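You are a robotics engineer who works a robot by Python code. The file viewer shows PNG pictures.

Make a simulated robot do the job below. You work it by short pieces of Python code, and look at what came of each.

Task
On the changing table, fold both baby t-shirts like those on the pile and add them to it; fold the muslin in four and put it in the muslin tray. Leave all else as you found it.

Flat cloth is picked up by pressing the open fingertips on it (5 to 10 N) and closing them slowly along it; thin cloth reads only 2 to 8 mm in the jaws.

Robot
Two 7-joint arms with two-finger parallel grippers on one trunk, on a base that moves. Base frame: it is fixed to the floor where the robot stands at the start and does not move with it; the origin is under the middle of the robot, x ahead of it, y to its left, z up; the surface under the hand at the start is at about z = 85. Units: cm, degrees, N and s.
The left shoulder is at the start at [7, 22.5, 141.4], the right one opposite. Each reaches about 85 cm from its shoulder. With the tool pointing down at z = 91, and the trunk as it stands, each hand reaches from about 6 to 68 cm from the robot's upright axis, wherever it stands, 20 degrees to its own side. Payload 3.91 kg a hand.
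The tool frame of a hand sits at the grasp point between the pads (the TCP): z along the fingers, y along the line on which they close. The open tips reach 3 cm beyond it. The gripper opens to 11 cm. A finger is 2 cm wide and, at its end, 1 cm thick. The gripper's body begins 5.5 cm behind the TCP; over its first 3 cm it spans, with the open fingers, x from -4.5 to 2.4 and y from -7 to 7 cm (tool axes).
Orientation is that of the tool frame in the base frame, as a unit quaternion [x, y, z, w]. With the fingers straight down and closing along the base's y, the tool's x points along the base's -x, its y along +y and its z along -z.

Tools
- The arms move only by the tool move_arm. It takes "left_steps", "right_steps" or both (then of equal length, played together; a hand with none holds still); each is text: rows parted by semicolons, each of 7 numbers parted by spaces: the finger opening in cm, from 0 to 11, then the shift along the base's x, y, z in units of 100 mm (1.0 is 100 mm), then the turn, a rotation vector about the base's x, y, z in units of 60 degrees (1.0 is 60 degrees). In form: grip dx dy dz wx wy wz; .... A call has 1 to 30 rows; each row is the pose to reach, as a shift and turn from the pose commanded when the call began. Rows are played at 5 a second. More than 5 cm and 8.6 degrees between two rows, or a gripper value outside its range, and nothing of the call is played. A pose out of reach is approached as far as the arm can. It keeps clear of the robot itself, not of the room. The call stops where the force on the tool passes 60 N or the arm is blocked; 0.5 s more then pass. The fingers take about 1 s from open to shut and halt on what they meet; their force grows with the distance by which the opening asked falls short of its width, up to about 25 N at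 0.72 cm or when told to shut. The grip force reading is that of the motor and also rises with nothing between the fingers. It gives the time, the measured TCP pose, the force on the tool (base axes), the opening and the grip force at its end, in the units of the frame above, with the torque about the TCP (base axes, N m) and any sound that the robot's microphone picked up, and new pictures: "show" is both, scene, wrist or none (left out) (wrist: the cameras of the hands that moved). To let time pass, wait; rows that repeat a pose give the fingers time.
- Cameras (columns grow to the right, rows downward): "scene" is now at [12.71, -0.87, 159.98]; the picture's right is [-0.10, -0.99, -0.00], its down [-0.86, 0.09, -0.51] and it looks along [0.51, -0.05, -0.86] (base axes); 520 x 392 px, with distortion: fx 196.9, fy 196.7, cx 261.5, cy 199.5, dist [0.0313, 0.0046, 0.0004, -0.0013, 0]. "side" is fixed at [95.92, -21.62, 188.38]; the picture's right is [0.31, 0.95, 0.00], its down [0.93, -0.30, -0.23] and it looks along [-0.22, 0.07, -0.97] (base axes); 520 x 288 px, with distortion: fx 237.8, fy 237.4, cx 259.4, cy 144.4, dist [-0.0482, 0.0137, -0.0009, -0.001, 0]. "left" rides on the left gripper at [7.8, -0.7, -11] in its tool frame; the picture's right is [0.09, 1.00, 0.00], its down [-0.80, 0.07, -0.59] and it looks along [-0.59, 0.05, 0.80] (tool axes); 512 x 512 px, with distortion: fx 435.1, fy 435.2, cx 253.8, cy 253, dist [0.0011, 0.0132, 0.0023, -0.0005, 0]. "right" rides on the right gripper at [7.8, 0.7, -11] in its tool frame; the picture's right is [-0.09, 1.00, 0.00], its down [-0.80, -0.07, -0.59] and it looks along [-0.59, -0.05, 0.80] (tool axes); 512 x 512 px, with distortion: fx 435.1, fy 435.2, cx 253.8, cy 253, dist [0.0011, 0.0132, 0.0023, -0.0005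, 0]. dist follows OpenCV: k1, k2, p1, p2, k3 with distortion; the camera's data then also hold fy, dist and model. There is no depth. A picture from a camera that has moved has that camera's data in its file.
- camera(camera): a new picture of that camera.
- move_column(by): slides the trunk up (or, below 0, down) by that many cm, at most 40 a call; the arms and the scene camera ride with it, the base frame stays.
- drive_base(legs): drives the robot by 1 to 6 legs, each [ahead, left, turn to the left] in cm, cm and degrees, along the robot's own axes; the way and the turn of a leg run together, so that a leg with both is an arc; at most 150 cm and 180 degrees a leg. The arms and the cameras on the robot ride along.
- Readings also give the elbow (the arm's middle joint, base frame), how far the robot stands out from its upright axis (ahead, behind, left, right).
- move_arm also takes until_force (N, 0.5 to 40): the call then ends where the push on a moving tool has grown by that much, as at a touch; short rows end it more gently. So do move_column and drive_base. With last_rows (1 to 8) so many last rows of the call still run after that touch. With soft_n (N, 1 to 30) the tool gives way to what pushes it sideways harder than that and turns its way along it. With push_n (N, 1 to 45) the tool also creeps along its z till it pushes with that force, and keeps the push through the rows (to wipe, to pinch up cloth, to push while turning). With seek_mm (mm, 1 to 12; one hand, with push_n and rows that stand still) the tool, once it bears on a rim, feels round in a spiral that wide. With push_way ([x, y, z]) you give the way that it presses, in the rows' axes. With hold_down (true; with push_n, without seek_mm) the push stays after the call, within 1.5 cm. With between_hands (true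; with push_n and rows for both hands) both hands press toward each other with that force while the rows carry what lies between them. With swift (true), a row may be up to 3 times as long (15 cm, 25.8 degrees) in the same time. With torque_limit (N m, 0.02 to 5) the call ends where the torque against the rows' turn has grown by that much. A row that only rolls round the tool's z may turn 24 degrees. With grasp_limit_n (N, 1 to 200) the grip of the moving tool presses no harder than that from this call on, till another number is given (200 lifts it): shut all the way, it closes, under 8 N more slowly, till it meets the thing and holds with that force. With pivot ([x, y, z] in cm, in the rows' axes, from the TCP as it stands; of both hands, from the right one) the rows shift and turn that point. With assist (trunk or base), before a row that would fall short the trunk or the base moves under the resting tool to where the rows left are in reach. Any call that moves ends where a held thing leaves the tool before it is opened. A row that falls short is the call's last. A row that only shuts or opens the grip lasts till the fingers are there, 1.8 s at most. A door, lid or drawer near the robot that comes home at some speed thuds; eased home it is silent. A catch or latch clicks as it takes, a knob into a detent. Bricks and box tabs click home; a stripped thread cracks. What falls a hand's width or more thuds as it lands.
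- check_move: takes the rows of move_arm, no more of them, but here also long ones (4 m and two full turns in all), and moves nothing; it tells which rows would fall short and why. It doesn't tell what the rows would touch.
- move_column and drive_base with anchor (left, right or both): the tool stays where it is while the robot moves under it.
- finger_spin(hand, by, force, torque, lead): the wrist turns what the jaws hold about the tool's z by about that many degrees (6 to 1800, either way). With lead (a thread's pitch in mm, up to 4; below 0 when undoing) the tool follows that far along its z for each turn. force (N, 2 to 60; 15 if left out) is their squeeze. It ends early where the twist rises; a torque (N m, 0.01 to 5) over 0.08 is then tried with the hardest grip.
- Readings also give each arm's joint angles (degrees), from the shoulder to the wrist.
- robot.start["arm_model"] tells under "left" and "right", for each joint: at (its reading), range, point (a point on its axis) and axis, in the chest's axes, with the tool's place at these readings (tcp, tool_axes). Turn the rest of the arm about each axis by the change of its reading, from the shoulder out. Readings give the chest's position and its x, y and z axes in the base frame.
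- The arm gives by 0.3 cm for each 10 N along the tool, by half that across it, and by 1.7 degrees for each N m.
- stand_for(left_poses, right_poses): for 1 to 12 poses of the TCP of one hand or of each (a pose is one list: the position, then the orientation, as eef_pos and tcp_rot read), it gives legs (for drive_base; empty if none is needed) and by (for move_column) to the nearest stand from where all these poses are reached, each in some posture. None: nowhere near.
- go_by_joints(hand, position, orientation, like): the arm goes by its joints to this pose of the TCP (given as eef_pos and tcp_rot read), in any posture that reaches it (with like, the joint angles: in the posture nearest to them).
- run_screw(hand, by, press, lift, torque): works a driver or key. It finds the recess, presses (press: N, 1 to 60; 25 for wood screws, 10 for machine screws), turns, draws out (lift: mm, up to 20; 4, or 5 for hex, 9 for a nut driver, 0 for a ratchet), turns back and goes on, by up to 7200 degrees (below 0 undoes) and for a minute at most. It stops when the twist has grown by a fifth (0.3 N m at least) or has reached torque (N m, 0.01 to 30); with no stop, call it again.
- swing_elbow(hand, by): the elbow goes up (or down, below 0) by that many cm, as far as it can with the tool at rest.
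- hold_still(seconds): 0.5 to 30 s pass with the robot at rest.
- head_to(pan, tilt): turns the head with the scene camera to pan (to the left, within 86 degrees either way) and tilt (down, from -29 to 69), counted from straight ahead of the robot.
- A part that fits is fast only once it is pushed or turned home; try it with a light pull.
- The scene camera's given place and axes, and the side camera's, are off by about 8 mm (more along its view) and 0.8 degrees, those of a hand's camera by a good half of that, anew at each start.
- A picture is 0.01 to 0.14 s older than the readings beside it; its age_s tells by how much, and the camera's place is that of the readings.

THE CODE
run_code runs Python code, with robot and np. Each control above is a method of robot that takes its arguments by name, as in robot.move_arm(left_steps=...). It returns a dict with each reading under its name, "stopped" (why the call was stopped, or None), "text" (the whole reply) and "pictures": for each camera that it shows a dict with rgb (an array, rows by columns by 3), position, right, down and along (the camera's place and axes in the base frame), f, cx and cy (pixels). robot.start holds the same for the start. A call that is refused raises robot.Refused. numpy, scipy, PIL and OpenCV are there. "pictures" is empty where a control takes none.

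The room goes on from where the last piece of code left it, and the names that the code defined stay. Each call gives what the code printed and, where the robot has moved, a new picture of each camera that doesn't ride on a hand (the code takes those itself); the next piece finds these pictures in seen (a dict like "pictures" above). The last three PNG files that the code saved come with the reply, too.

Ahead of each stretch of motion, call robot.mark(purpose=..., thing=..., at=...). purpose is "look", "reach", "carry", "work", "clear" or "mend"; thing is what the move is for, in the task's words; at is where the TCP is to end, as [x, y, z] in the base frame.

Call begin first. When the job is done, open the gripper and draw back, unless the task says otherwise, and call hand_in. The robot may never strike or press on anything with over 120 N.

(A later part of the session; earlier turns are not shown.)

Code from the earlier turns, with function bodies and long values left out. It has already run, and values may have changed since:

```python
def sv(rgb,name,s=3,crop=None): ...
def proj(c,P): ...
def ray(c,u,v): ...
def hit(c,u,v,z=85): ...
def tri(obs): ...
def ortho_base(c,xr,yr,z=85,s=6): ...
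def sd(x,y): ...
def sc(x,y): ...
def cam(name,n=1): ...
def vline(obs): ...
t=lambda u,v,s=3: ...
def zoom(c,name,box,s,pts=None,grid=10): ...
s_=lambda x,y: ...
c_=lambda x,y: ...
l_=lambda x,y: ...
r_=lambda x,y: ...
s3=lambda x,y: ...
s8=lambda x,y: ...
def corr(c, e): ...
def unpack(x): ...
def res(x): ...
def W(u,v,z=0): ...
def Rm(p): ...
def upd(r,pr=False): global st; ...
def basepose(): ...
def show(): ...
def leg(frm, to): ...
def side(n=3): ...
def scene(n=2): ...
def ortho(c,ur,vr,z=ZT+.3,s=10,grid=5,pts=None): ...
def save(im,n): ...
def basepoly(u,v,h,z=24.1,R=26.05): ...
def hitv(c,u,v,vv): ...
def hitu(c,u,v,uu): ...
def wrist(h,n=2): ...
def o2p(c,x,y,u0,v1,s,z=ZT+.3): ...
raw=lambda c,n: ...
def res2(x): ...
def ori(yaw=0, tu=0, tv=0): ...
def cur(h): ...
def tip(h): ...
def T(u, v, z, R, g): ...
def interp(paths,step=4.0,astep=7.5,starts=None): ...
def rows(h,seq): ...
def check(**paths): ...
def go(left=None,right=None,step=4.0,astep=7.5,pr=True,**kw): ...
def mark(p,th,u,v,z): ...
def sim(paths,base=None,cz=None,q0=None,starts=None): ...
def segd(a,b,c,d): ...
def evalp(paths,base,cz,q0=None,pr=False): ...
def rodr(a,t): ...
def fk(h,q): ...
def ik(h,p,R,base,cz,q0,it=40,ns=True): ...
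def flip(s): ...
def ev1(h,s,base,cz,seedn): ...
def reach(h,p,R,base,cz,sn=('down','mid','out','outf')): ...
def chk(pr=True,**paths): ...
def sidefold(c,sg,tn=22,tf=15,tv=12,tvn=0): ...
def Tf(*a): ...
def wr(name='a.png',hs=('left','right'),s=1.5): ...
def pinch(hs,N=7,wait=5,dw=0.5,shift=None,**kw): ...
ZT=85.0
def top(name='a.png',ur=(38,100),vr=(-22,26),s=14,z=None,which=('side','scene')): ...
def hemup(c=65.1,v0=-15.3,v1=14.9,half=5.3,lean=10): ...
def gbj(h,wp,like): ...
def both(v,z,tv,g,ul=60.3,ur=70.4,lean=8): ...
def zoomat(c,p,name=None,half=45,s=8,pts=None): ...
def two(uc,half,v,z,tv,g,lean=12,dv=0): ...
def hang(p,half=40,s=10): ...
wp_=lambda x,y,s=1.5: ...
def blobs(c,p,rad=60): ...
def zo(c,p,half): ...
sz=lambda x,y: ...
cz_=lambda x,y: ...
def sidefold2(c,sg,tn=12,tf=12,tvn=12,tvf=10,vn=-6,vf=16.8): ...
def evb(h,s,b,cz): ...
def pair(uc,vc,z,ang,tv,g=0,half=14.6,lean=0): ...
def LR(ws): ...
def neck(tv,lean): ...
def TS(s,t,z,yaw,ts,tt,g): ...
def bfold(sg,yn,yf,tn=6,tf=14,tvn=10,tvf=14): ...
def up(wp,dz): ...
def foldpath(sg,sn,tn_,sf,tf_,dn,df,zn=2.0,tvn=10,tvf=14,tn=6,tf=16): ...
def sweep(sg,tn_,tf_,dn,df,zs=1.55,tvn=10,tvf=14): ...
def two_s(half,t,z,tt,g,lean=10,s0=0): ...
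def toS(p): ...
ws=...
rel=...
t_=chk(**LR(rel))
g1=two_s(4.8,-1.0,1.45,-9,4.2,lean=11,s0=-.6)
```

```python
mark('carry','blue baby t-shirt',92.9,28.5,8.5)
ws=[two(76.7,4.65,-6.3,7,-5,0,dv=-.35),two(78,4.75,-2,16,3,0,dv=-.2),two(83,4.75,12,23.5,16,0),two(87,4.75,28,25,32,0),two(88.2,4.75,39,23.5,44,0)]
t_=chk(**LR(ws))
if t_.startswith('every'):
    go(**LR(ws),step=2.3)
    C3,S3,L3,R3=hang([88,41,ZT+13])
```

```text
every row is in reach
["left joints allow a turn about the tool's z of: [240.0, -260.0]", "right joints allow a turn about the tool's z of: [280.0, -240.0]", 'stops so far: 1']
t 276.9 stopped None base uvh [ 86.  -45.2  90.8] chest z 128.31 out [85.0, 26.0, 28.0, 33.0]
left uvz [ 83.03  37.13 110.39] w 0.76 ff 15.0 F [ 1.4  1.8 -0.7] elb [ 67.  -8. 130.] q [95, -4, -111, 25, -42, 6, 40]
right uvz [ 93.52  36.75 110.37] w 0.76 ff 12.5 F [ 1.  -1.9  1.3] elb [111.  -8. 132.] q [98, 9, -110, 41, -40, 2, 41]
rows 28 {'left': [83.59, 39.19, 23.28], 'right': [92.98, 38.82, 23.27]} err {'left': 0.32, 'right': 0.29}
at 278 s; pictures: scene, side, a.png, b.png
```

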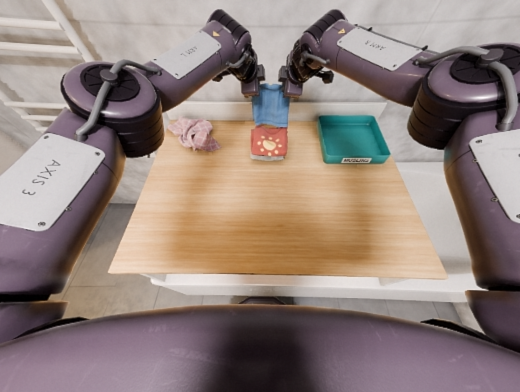

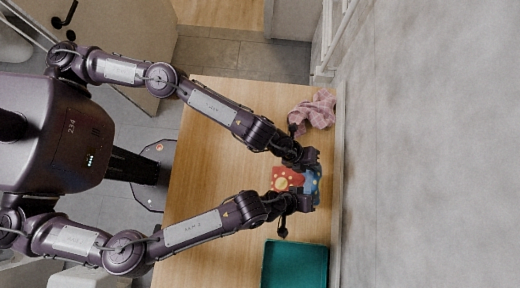

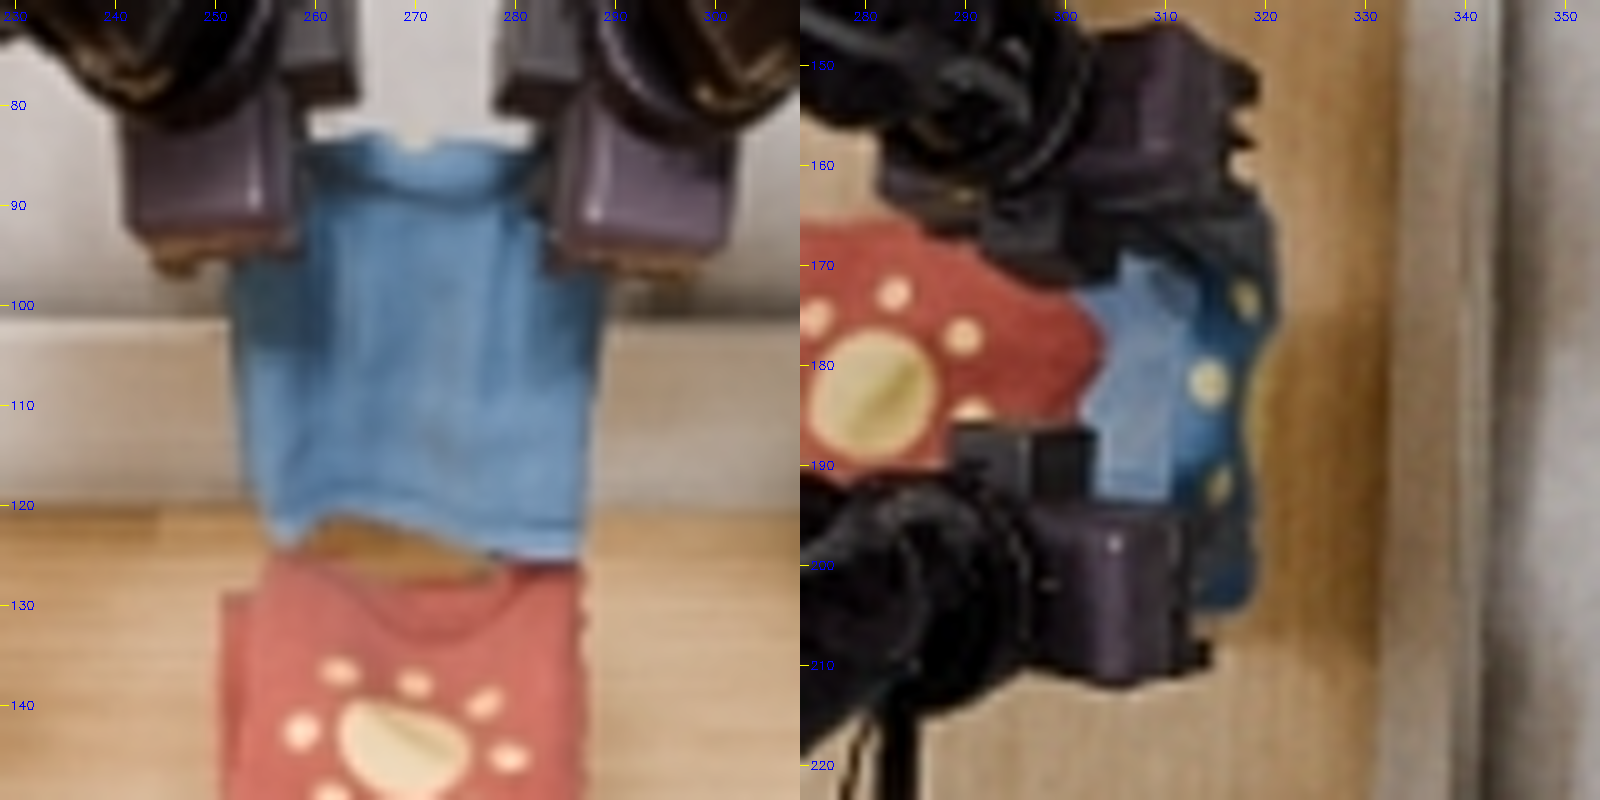

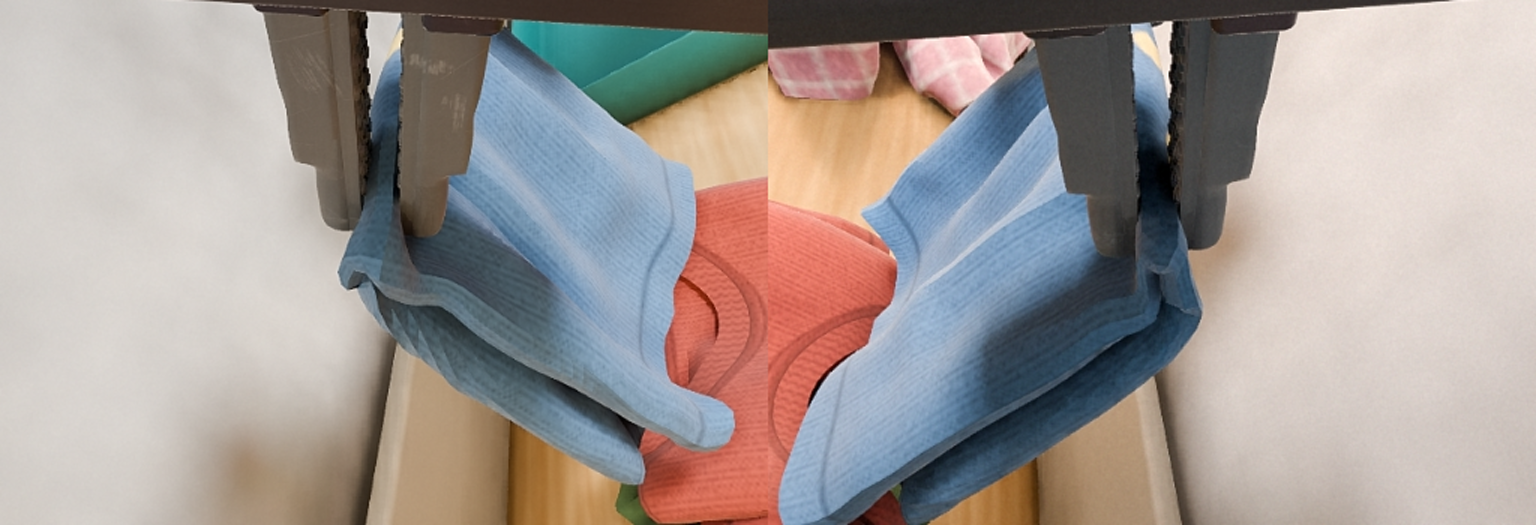

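```python
for o in ([(L3,*wp_(722,425)),(R3,*wp_(864,212)),(C3,257,124)],[(L3,*wp_(690,168)),(R3,*wp_(790,520)),(C3,286,125.5)],[(L3,*wp_(672,320)),(R3,*wp_(880,315)),(C3,270,121.5)]):
    p,e=tri(o); print((Rm(p)-[0,0,ZT]).round(1),np.round(e,2))
print(hitu(L3,*wp_(637,483),81.5)-[0,0,ZT],hitu(R3,*wp_(907,515),95)-[0,0,ZT])
```

```text
[83.2 36.8  9.7] [0.1  0.1  0.07]
[95.  36.3  9.3] [0.29 0.23 0.13]
[88.  38.   9.6] [0.43 0.11 0.49]
[81.5        39.43698633 10.6364207 ] [95.         39.62100454 10.1393344 ]
at 278 s; pictures: none, as the robot has not moved
```

```python
for v_,tl in ((41.5,48),(42,50),(42.5,52),(43,54),(43.5,56)):
    print(v_,tl,end=' '); chk(**LR([two(88.2,4.75,v_,22,tl,0,lean=12),two(88.2,4.75,v_-.3,20.3,tl,0,lean=12)]))
```

```text
41.5 48 every row is in reach
42 50 every row is in reach
42.5 52 every row is in reach
43 54 every row is in reach
43.5 56 every row is in reach
at 280 s; pictures: scene, side
```

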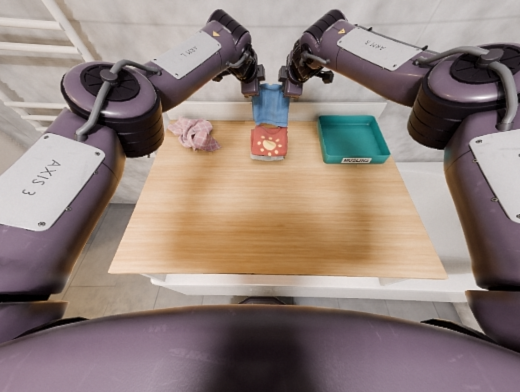

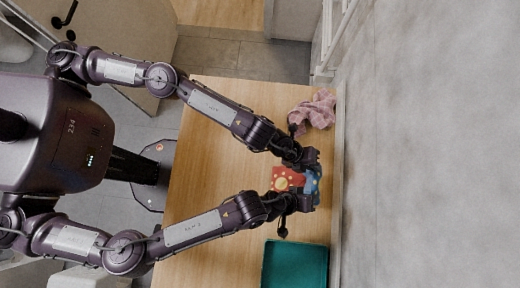

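```python
ws=[two(88.1,4.75,43.2,22.7,55,0),two(88.1,4.75,43.1,20.2,54,0),two(88.1,4.75,40.3,18.7,50,0),two(88.1,4.75,37.3,16,46,0)]
ws2=[two(88.1,4.75,33,12.2,41,0),two(88.1,4.75,29,8.5,35,0)]
t_=chk(**LR(ws+ws2))
if t_.startswith('every'):
    go(**LR(ws),step=1.2,astep=4)
    C3,S3,L3,R3=hang([88,38,ZT+10])
```

```text
every row is in reach
["left joints allow a turn about the tool's z of: [240.0, -260.0]", "right joints allow a turn about the tool's z of: [270.0, -240.0]", 'stops so far: 1']
t 283.7 stopped None base uvh [ 86.  -45.2  90.8] chest z 128.15 out [83.0, 26.0, 30.0, 36.0]
left uvz [ 82.64  34.88 102.97] w 0.76 ff 15.1 F [1.8 0.7 1.5] elb [ 63.  -8. 130.] q [96, 2, -126, 45, -28, -1, 56]
right uvz [ 93.41  35.21 103.07] w 0.76 ff 12.4 F [ 0.5 -2.4  2.2] elb [113.  -8. 128.] q [92, 13, -112, 49, -31, -6, 42]
rows 14 {'left': [83.2, 37.03, 15.96], 'right': [92.83, 37.35, 16.05]} err {'left': 0.32, 'right': 0.07}
at 284 s; pictures: scene, side, a.png, b.png
```

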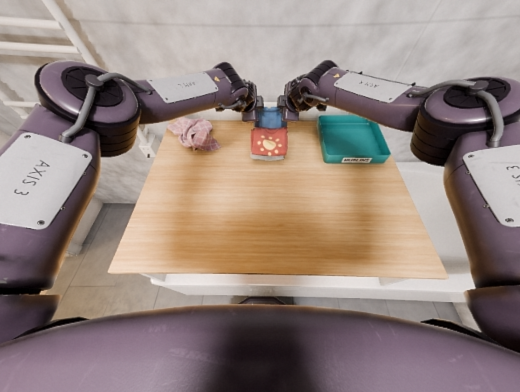

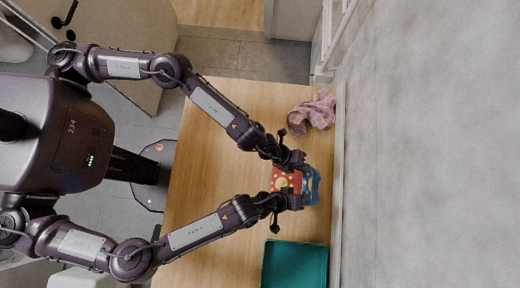

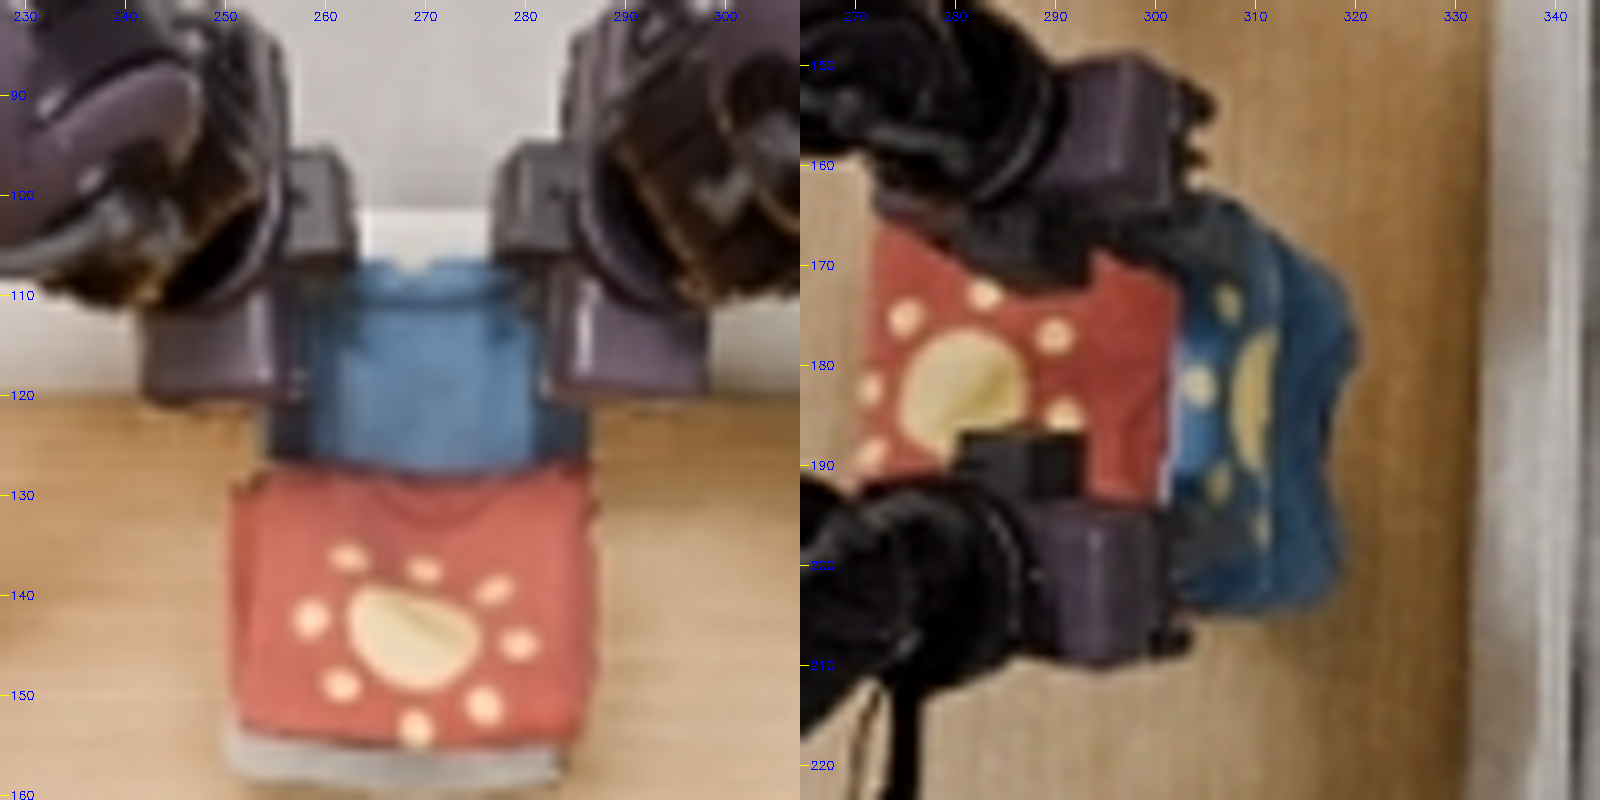

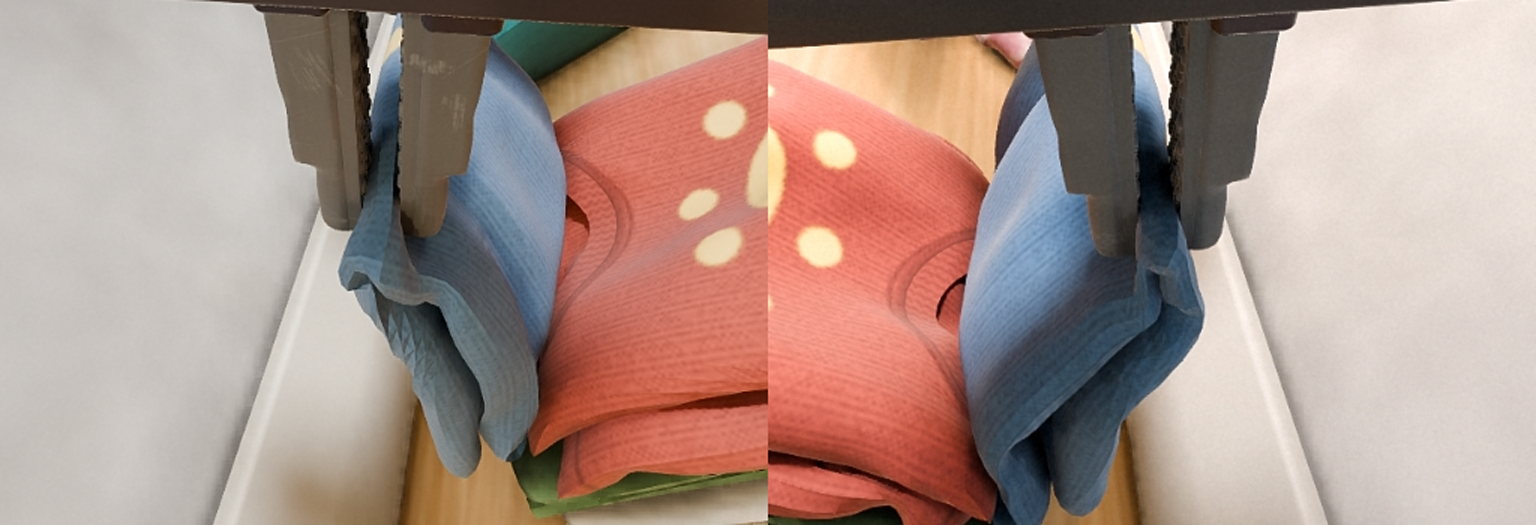

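```python
ws2=[two(88.1,4.75,33,12.8,41,0),two(88.1,4.75,29,8.6,35,0)]
go(**LR(ws2),step=1.2,astep=4)
C3,S3,L3,R3=hang([88,36,ZT+8],half=32,s=12)
save(ortho(S3,(76,100),(20,50),z=ZT+8,s=25),'c.png')
```

```text
["left joints allow a turn about the tool's z of: [250.0, -250.0]", "right joints allow a turn about the tool's z of: [260.0, -240.0]", 'stops so far: 1']
t 286.4 stopped None base uvh [ 86.  -45.2  90.8] chest z 128.36 out [75.0, 26.0, 34.0, 39.0]
left uvz [82.71 27.16 96.02] w 0.76 ff 15.8 F [ 0.7 -0.1  0.2] elb [ 60.  -8. 129.] q [93, 9, -122, 59, -34, -4, 57]
right uvz [93.49 27.18 95.93] w 0.76 ff 12.7 F [ 1.3 -1.5  3.3] elb [116.  -9. 127.] q [89, 20, -112, 64, -36, -9, 47]
rows 10 {'left': [83.3, 28.87, 8.62], 'right': [92.91, 28.89, 8.54]} err {'left': 0.15, 'right': 0.14}
at 287 s; pictures: scene, side, a.png, b.png, c.png
```

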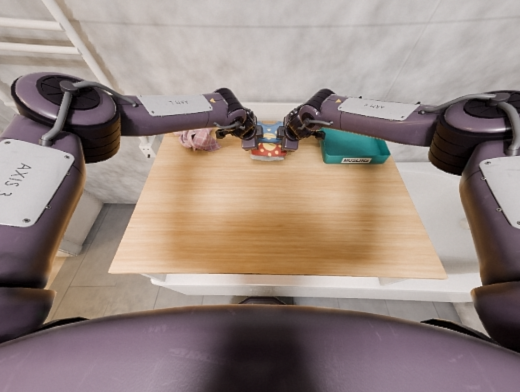

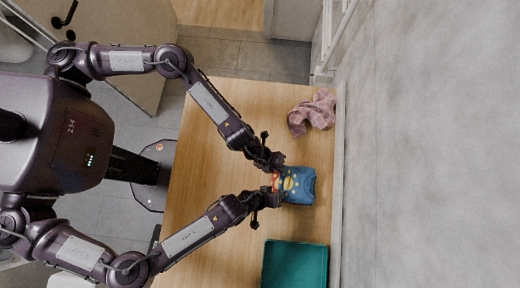

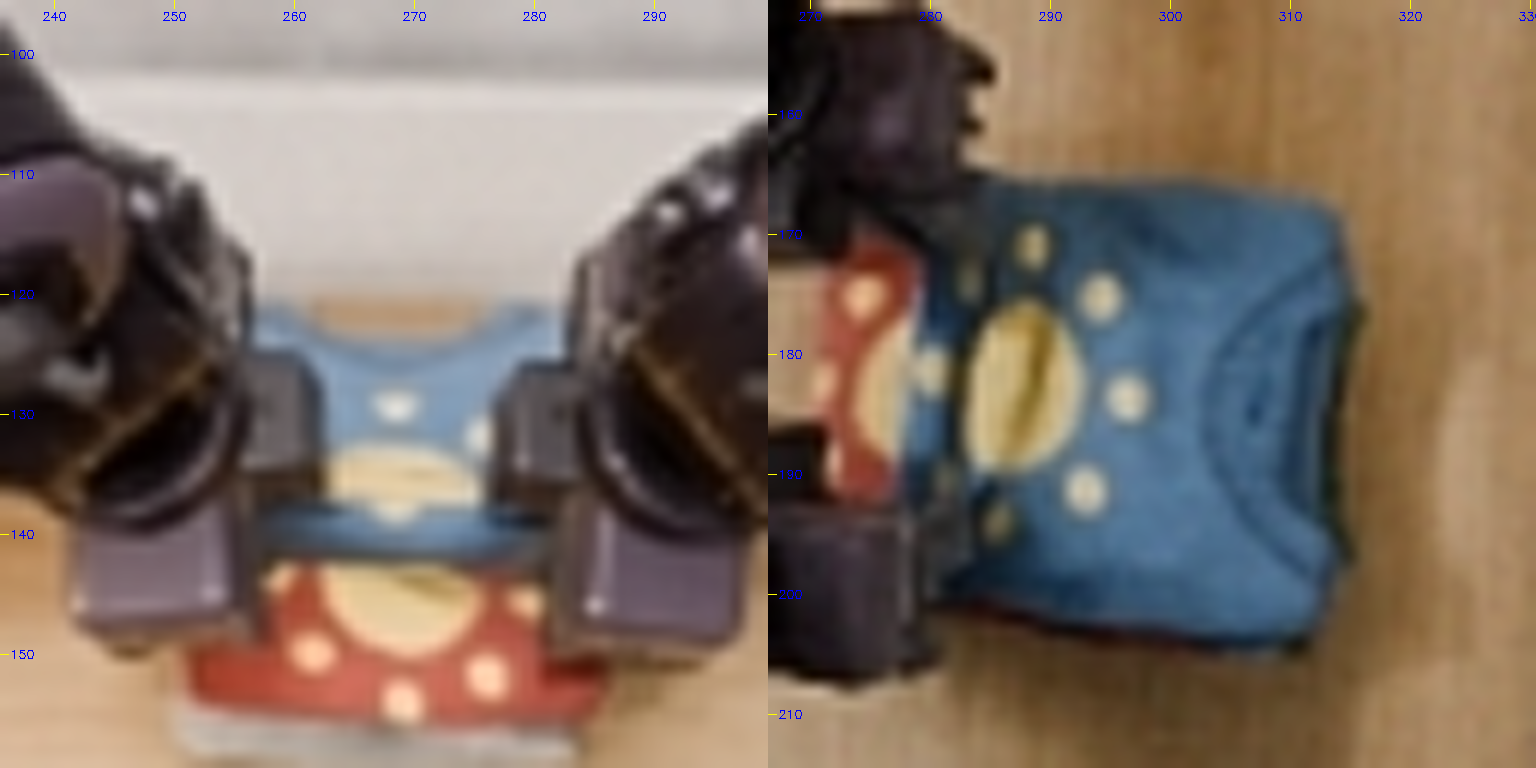

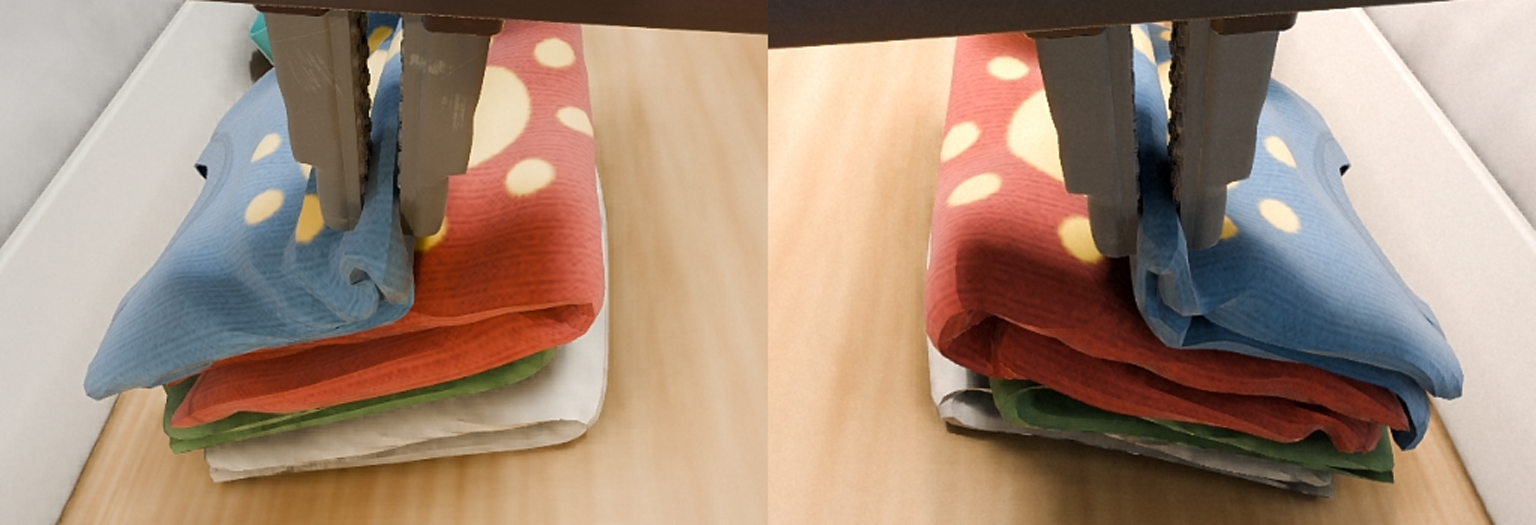

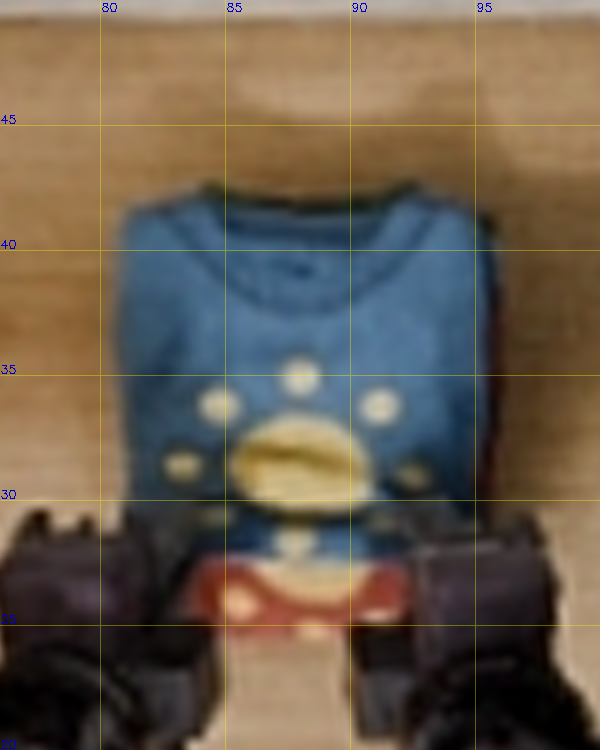

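```python
ws=[two(88.1,4.8,28.5,8.7,34,1.8),two(88.1,4.8,27.9,8.7,26,3.8),two(88.1,4.8,26.6,8.2,17,3.8),two(88.1,4.8,23.3,7.8,15,3.8),two(88.1,6,21,12,18,3.8)]
t_=chk(**LR(ws))
if t_.startswith('every'):
    mark('clear','blue baby t-shirt',94,21,12)
    go(**LR(ws),step=1.2)
    C3,S3,L3,R3=hang([88,36,ZT+8],half=32,s=12)
    save(ortho(S3,(76,100),(20,50),z=ZT+8,s=25),'c.png')
```

```text
every row is in reach
["left joints allow a turn about the tool's z of: [250.0, -220.0]", "right joints allow a turn about the tool's z of: [140.0, -250.0]", 'stops so far: 1']
t 290.1 stopped None base uvh [ 86.  -45.2  90.8] chest z 128.34 out [69.0, 26.0, 36.0, 41.0]
left uvz [81.48 20.11 99.76] w 3.82 ff 0.0 F [ 3.3 -0.6  0.8] elb [ 57.  -9. 133.] q [101, 14, -117, 69, -50, 10, 60]
right uvz [94.69 20.11 99.82] w 3.84 ff 0.0 F [ 0.6 -0.2  0.9] elb [119.  -9. 131.] q [97, 24, -109, 73, -56, 4, 52]
rows 13 {'left': [82.09, 21.02, 11.96], 'right': [94.08, 21.02, 12.03]} err {'left': 0.05, 'right': 0.05}
at 290 s; pictures: scene, side, a.png, b.png, c.png
```

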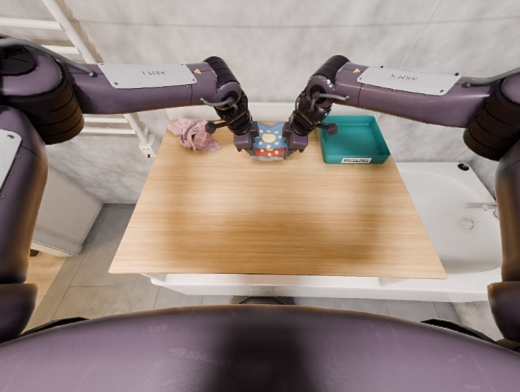

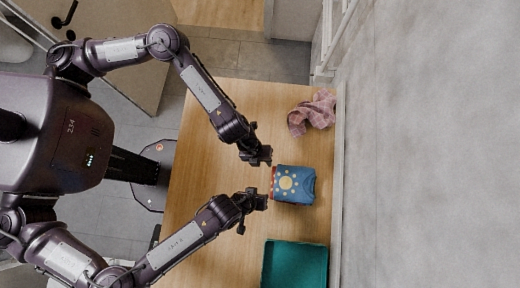

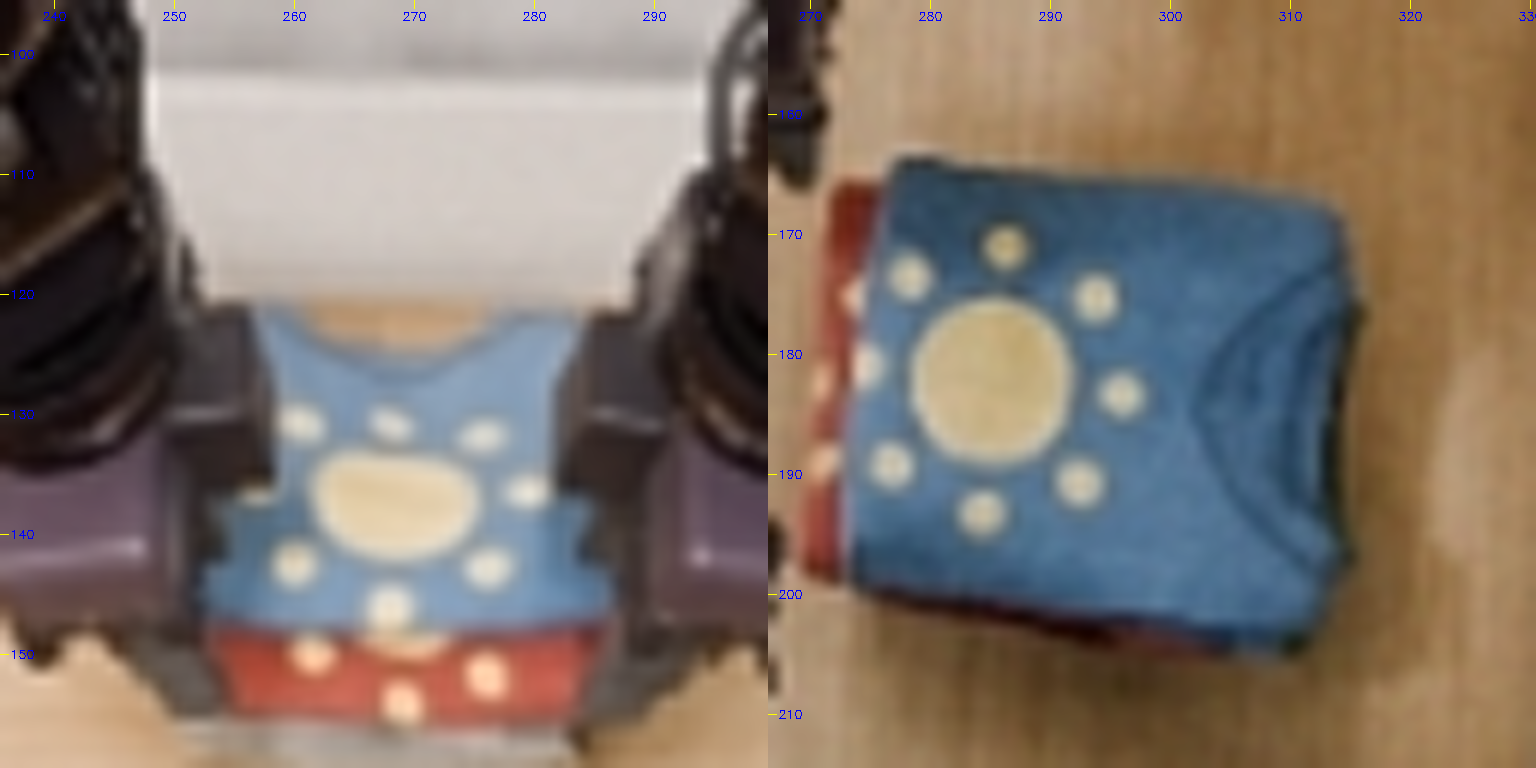

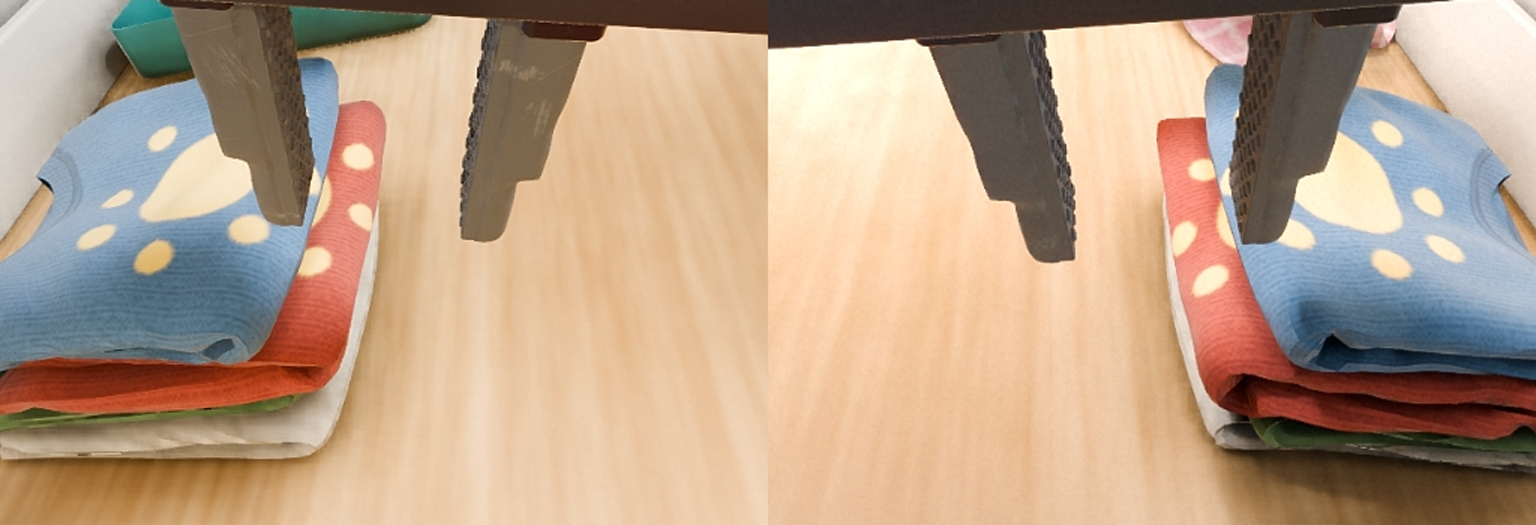

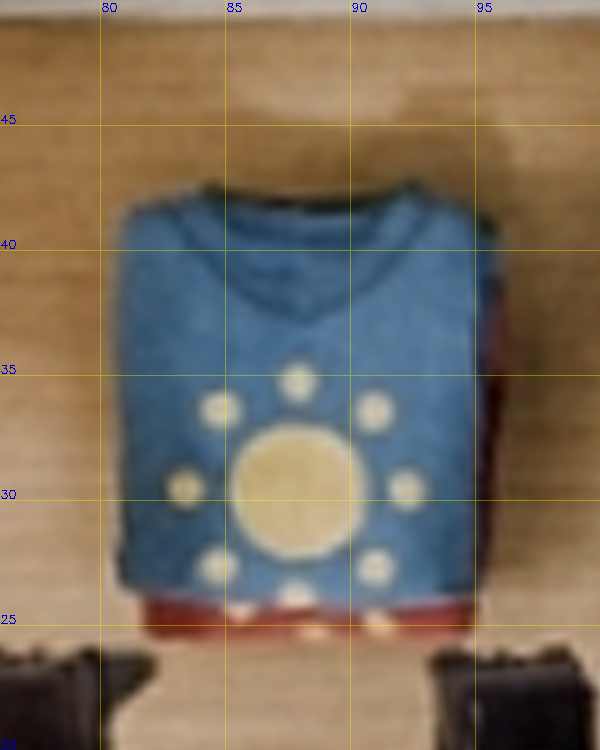

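```python
show()
cs=side(4); cc=scene(4)
from PIL import Image
Image.fromarray(cs['rgb'].astype('uint8')).resize((1560,864),Image.BICUBIC).save('c.png')
Image.fromarray(cc['rgb'].astype('uint8')).resize((1300,980),Image.BICUBIC).save('b.png')
top('a.png',(35,80),(15,60),14,2)
```

```text
t 290.1 stopped None base uvh [ 86.  -45.2  90.8] chest z 128.34 out [69.0, 26.0, 36.0, 41.0]
left uvz [81.48 20.11 99.76] w 3.82 ff 0.0 F [ 3.3 -0.6  0.8] elb [ 57.  -9. 133.] q [101, 14, -117, 69, -50, 10, 60]
right uvz [94.69 20.11 99.82] w 3.84 ff 0.0 F [ 0.6 -0.2  0.9] elb [119.  -9. 131.] q [97, 24, -109, 73, -56, 4, 52]
at 290 s; pictures: c.png, b.png, a.png
```

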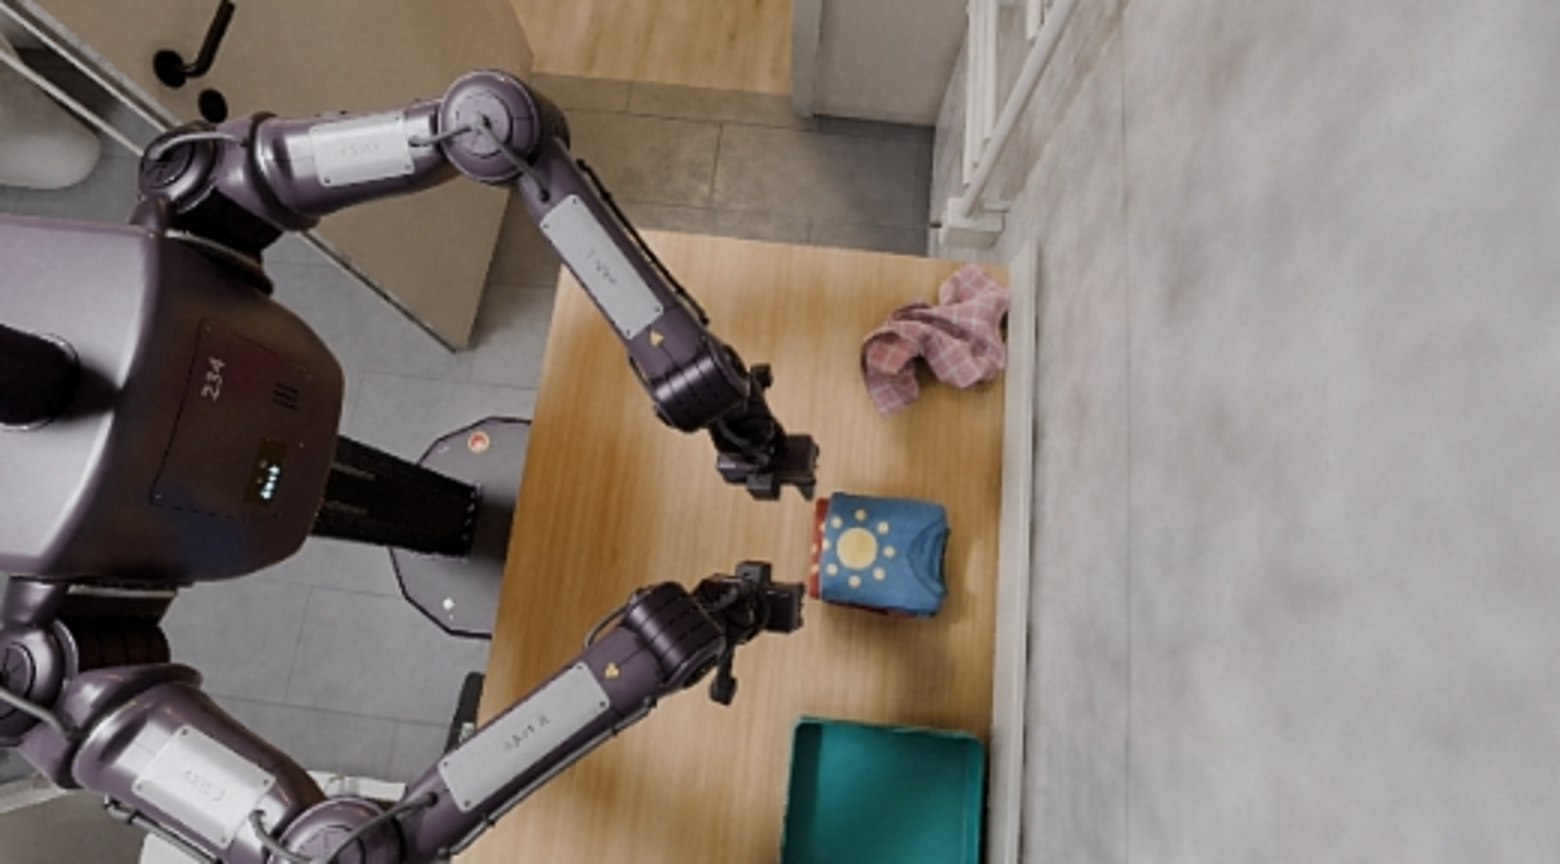

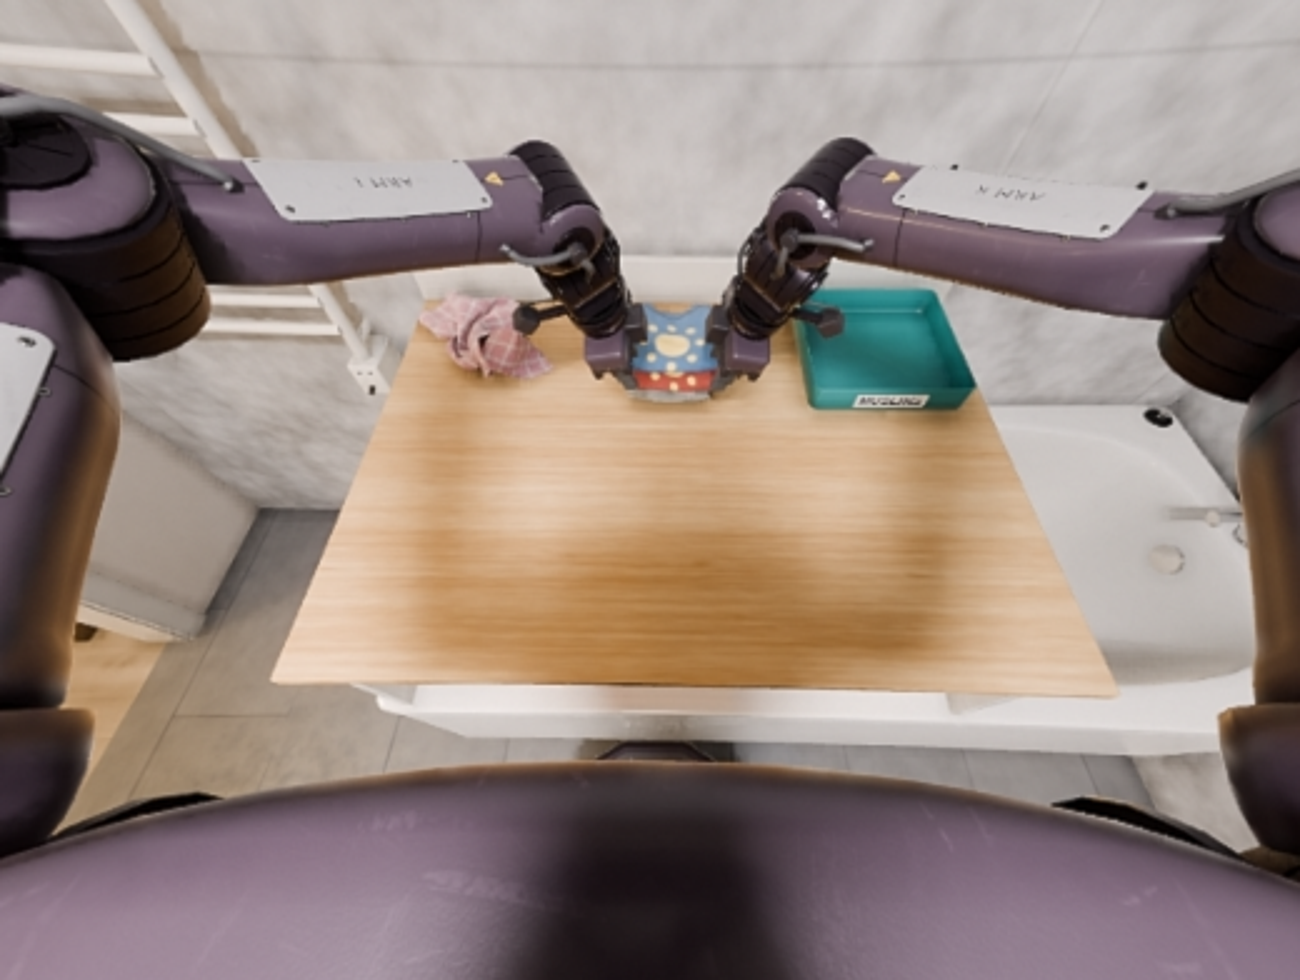

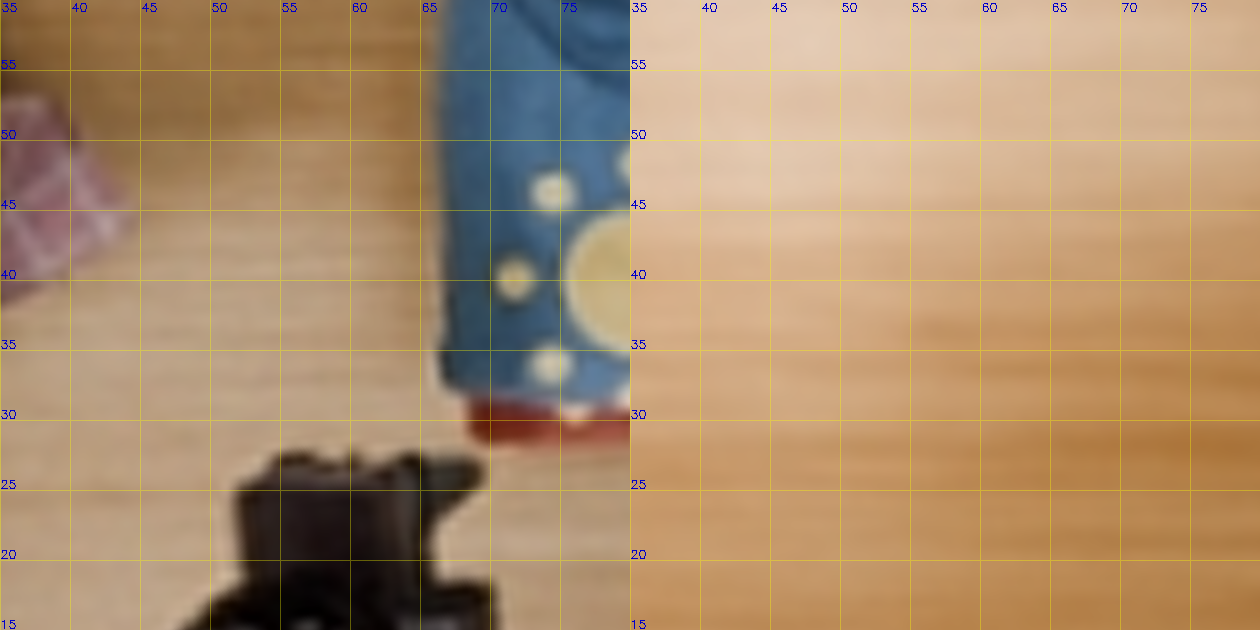

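```python
cs=side(8); cc=scene(8)
a=ortho(cs,(36,76),(22,58),z=ZT+1,s=18,grid=5); b=ortho(cc,(36,76),(22,58),z=ZT+1,s=18,grid=5)
save(np.hstack([a,b]),'a.png')
save(np.hstack([zoomat(cs,(55,40,87),half=35,s=11),zoomat(cc,(55,40,87),half=35,s=11)]),'b.png')
```

```text
at 290 s; pictures: a.png, b.png
```

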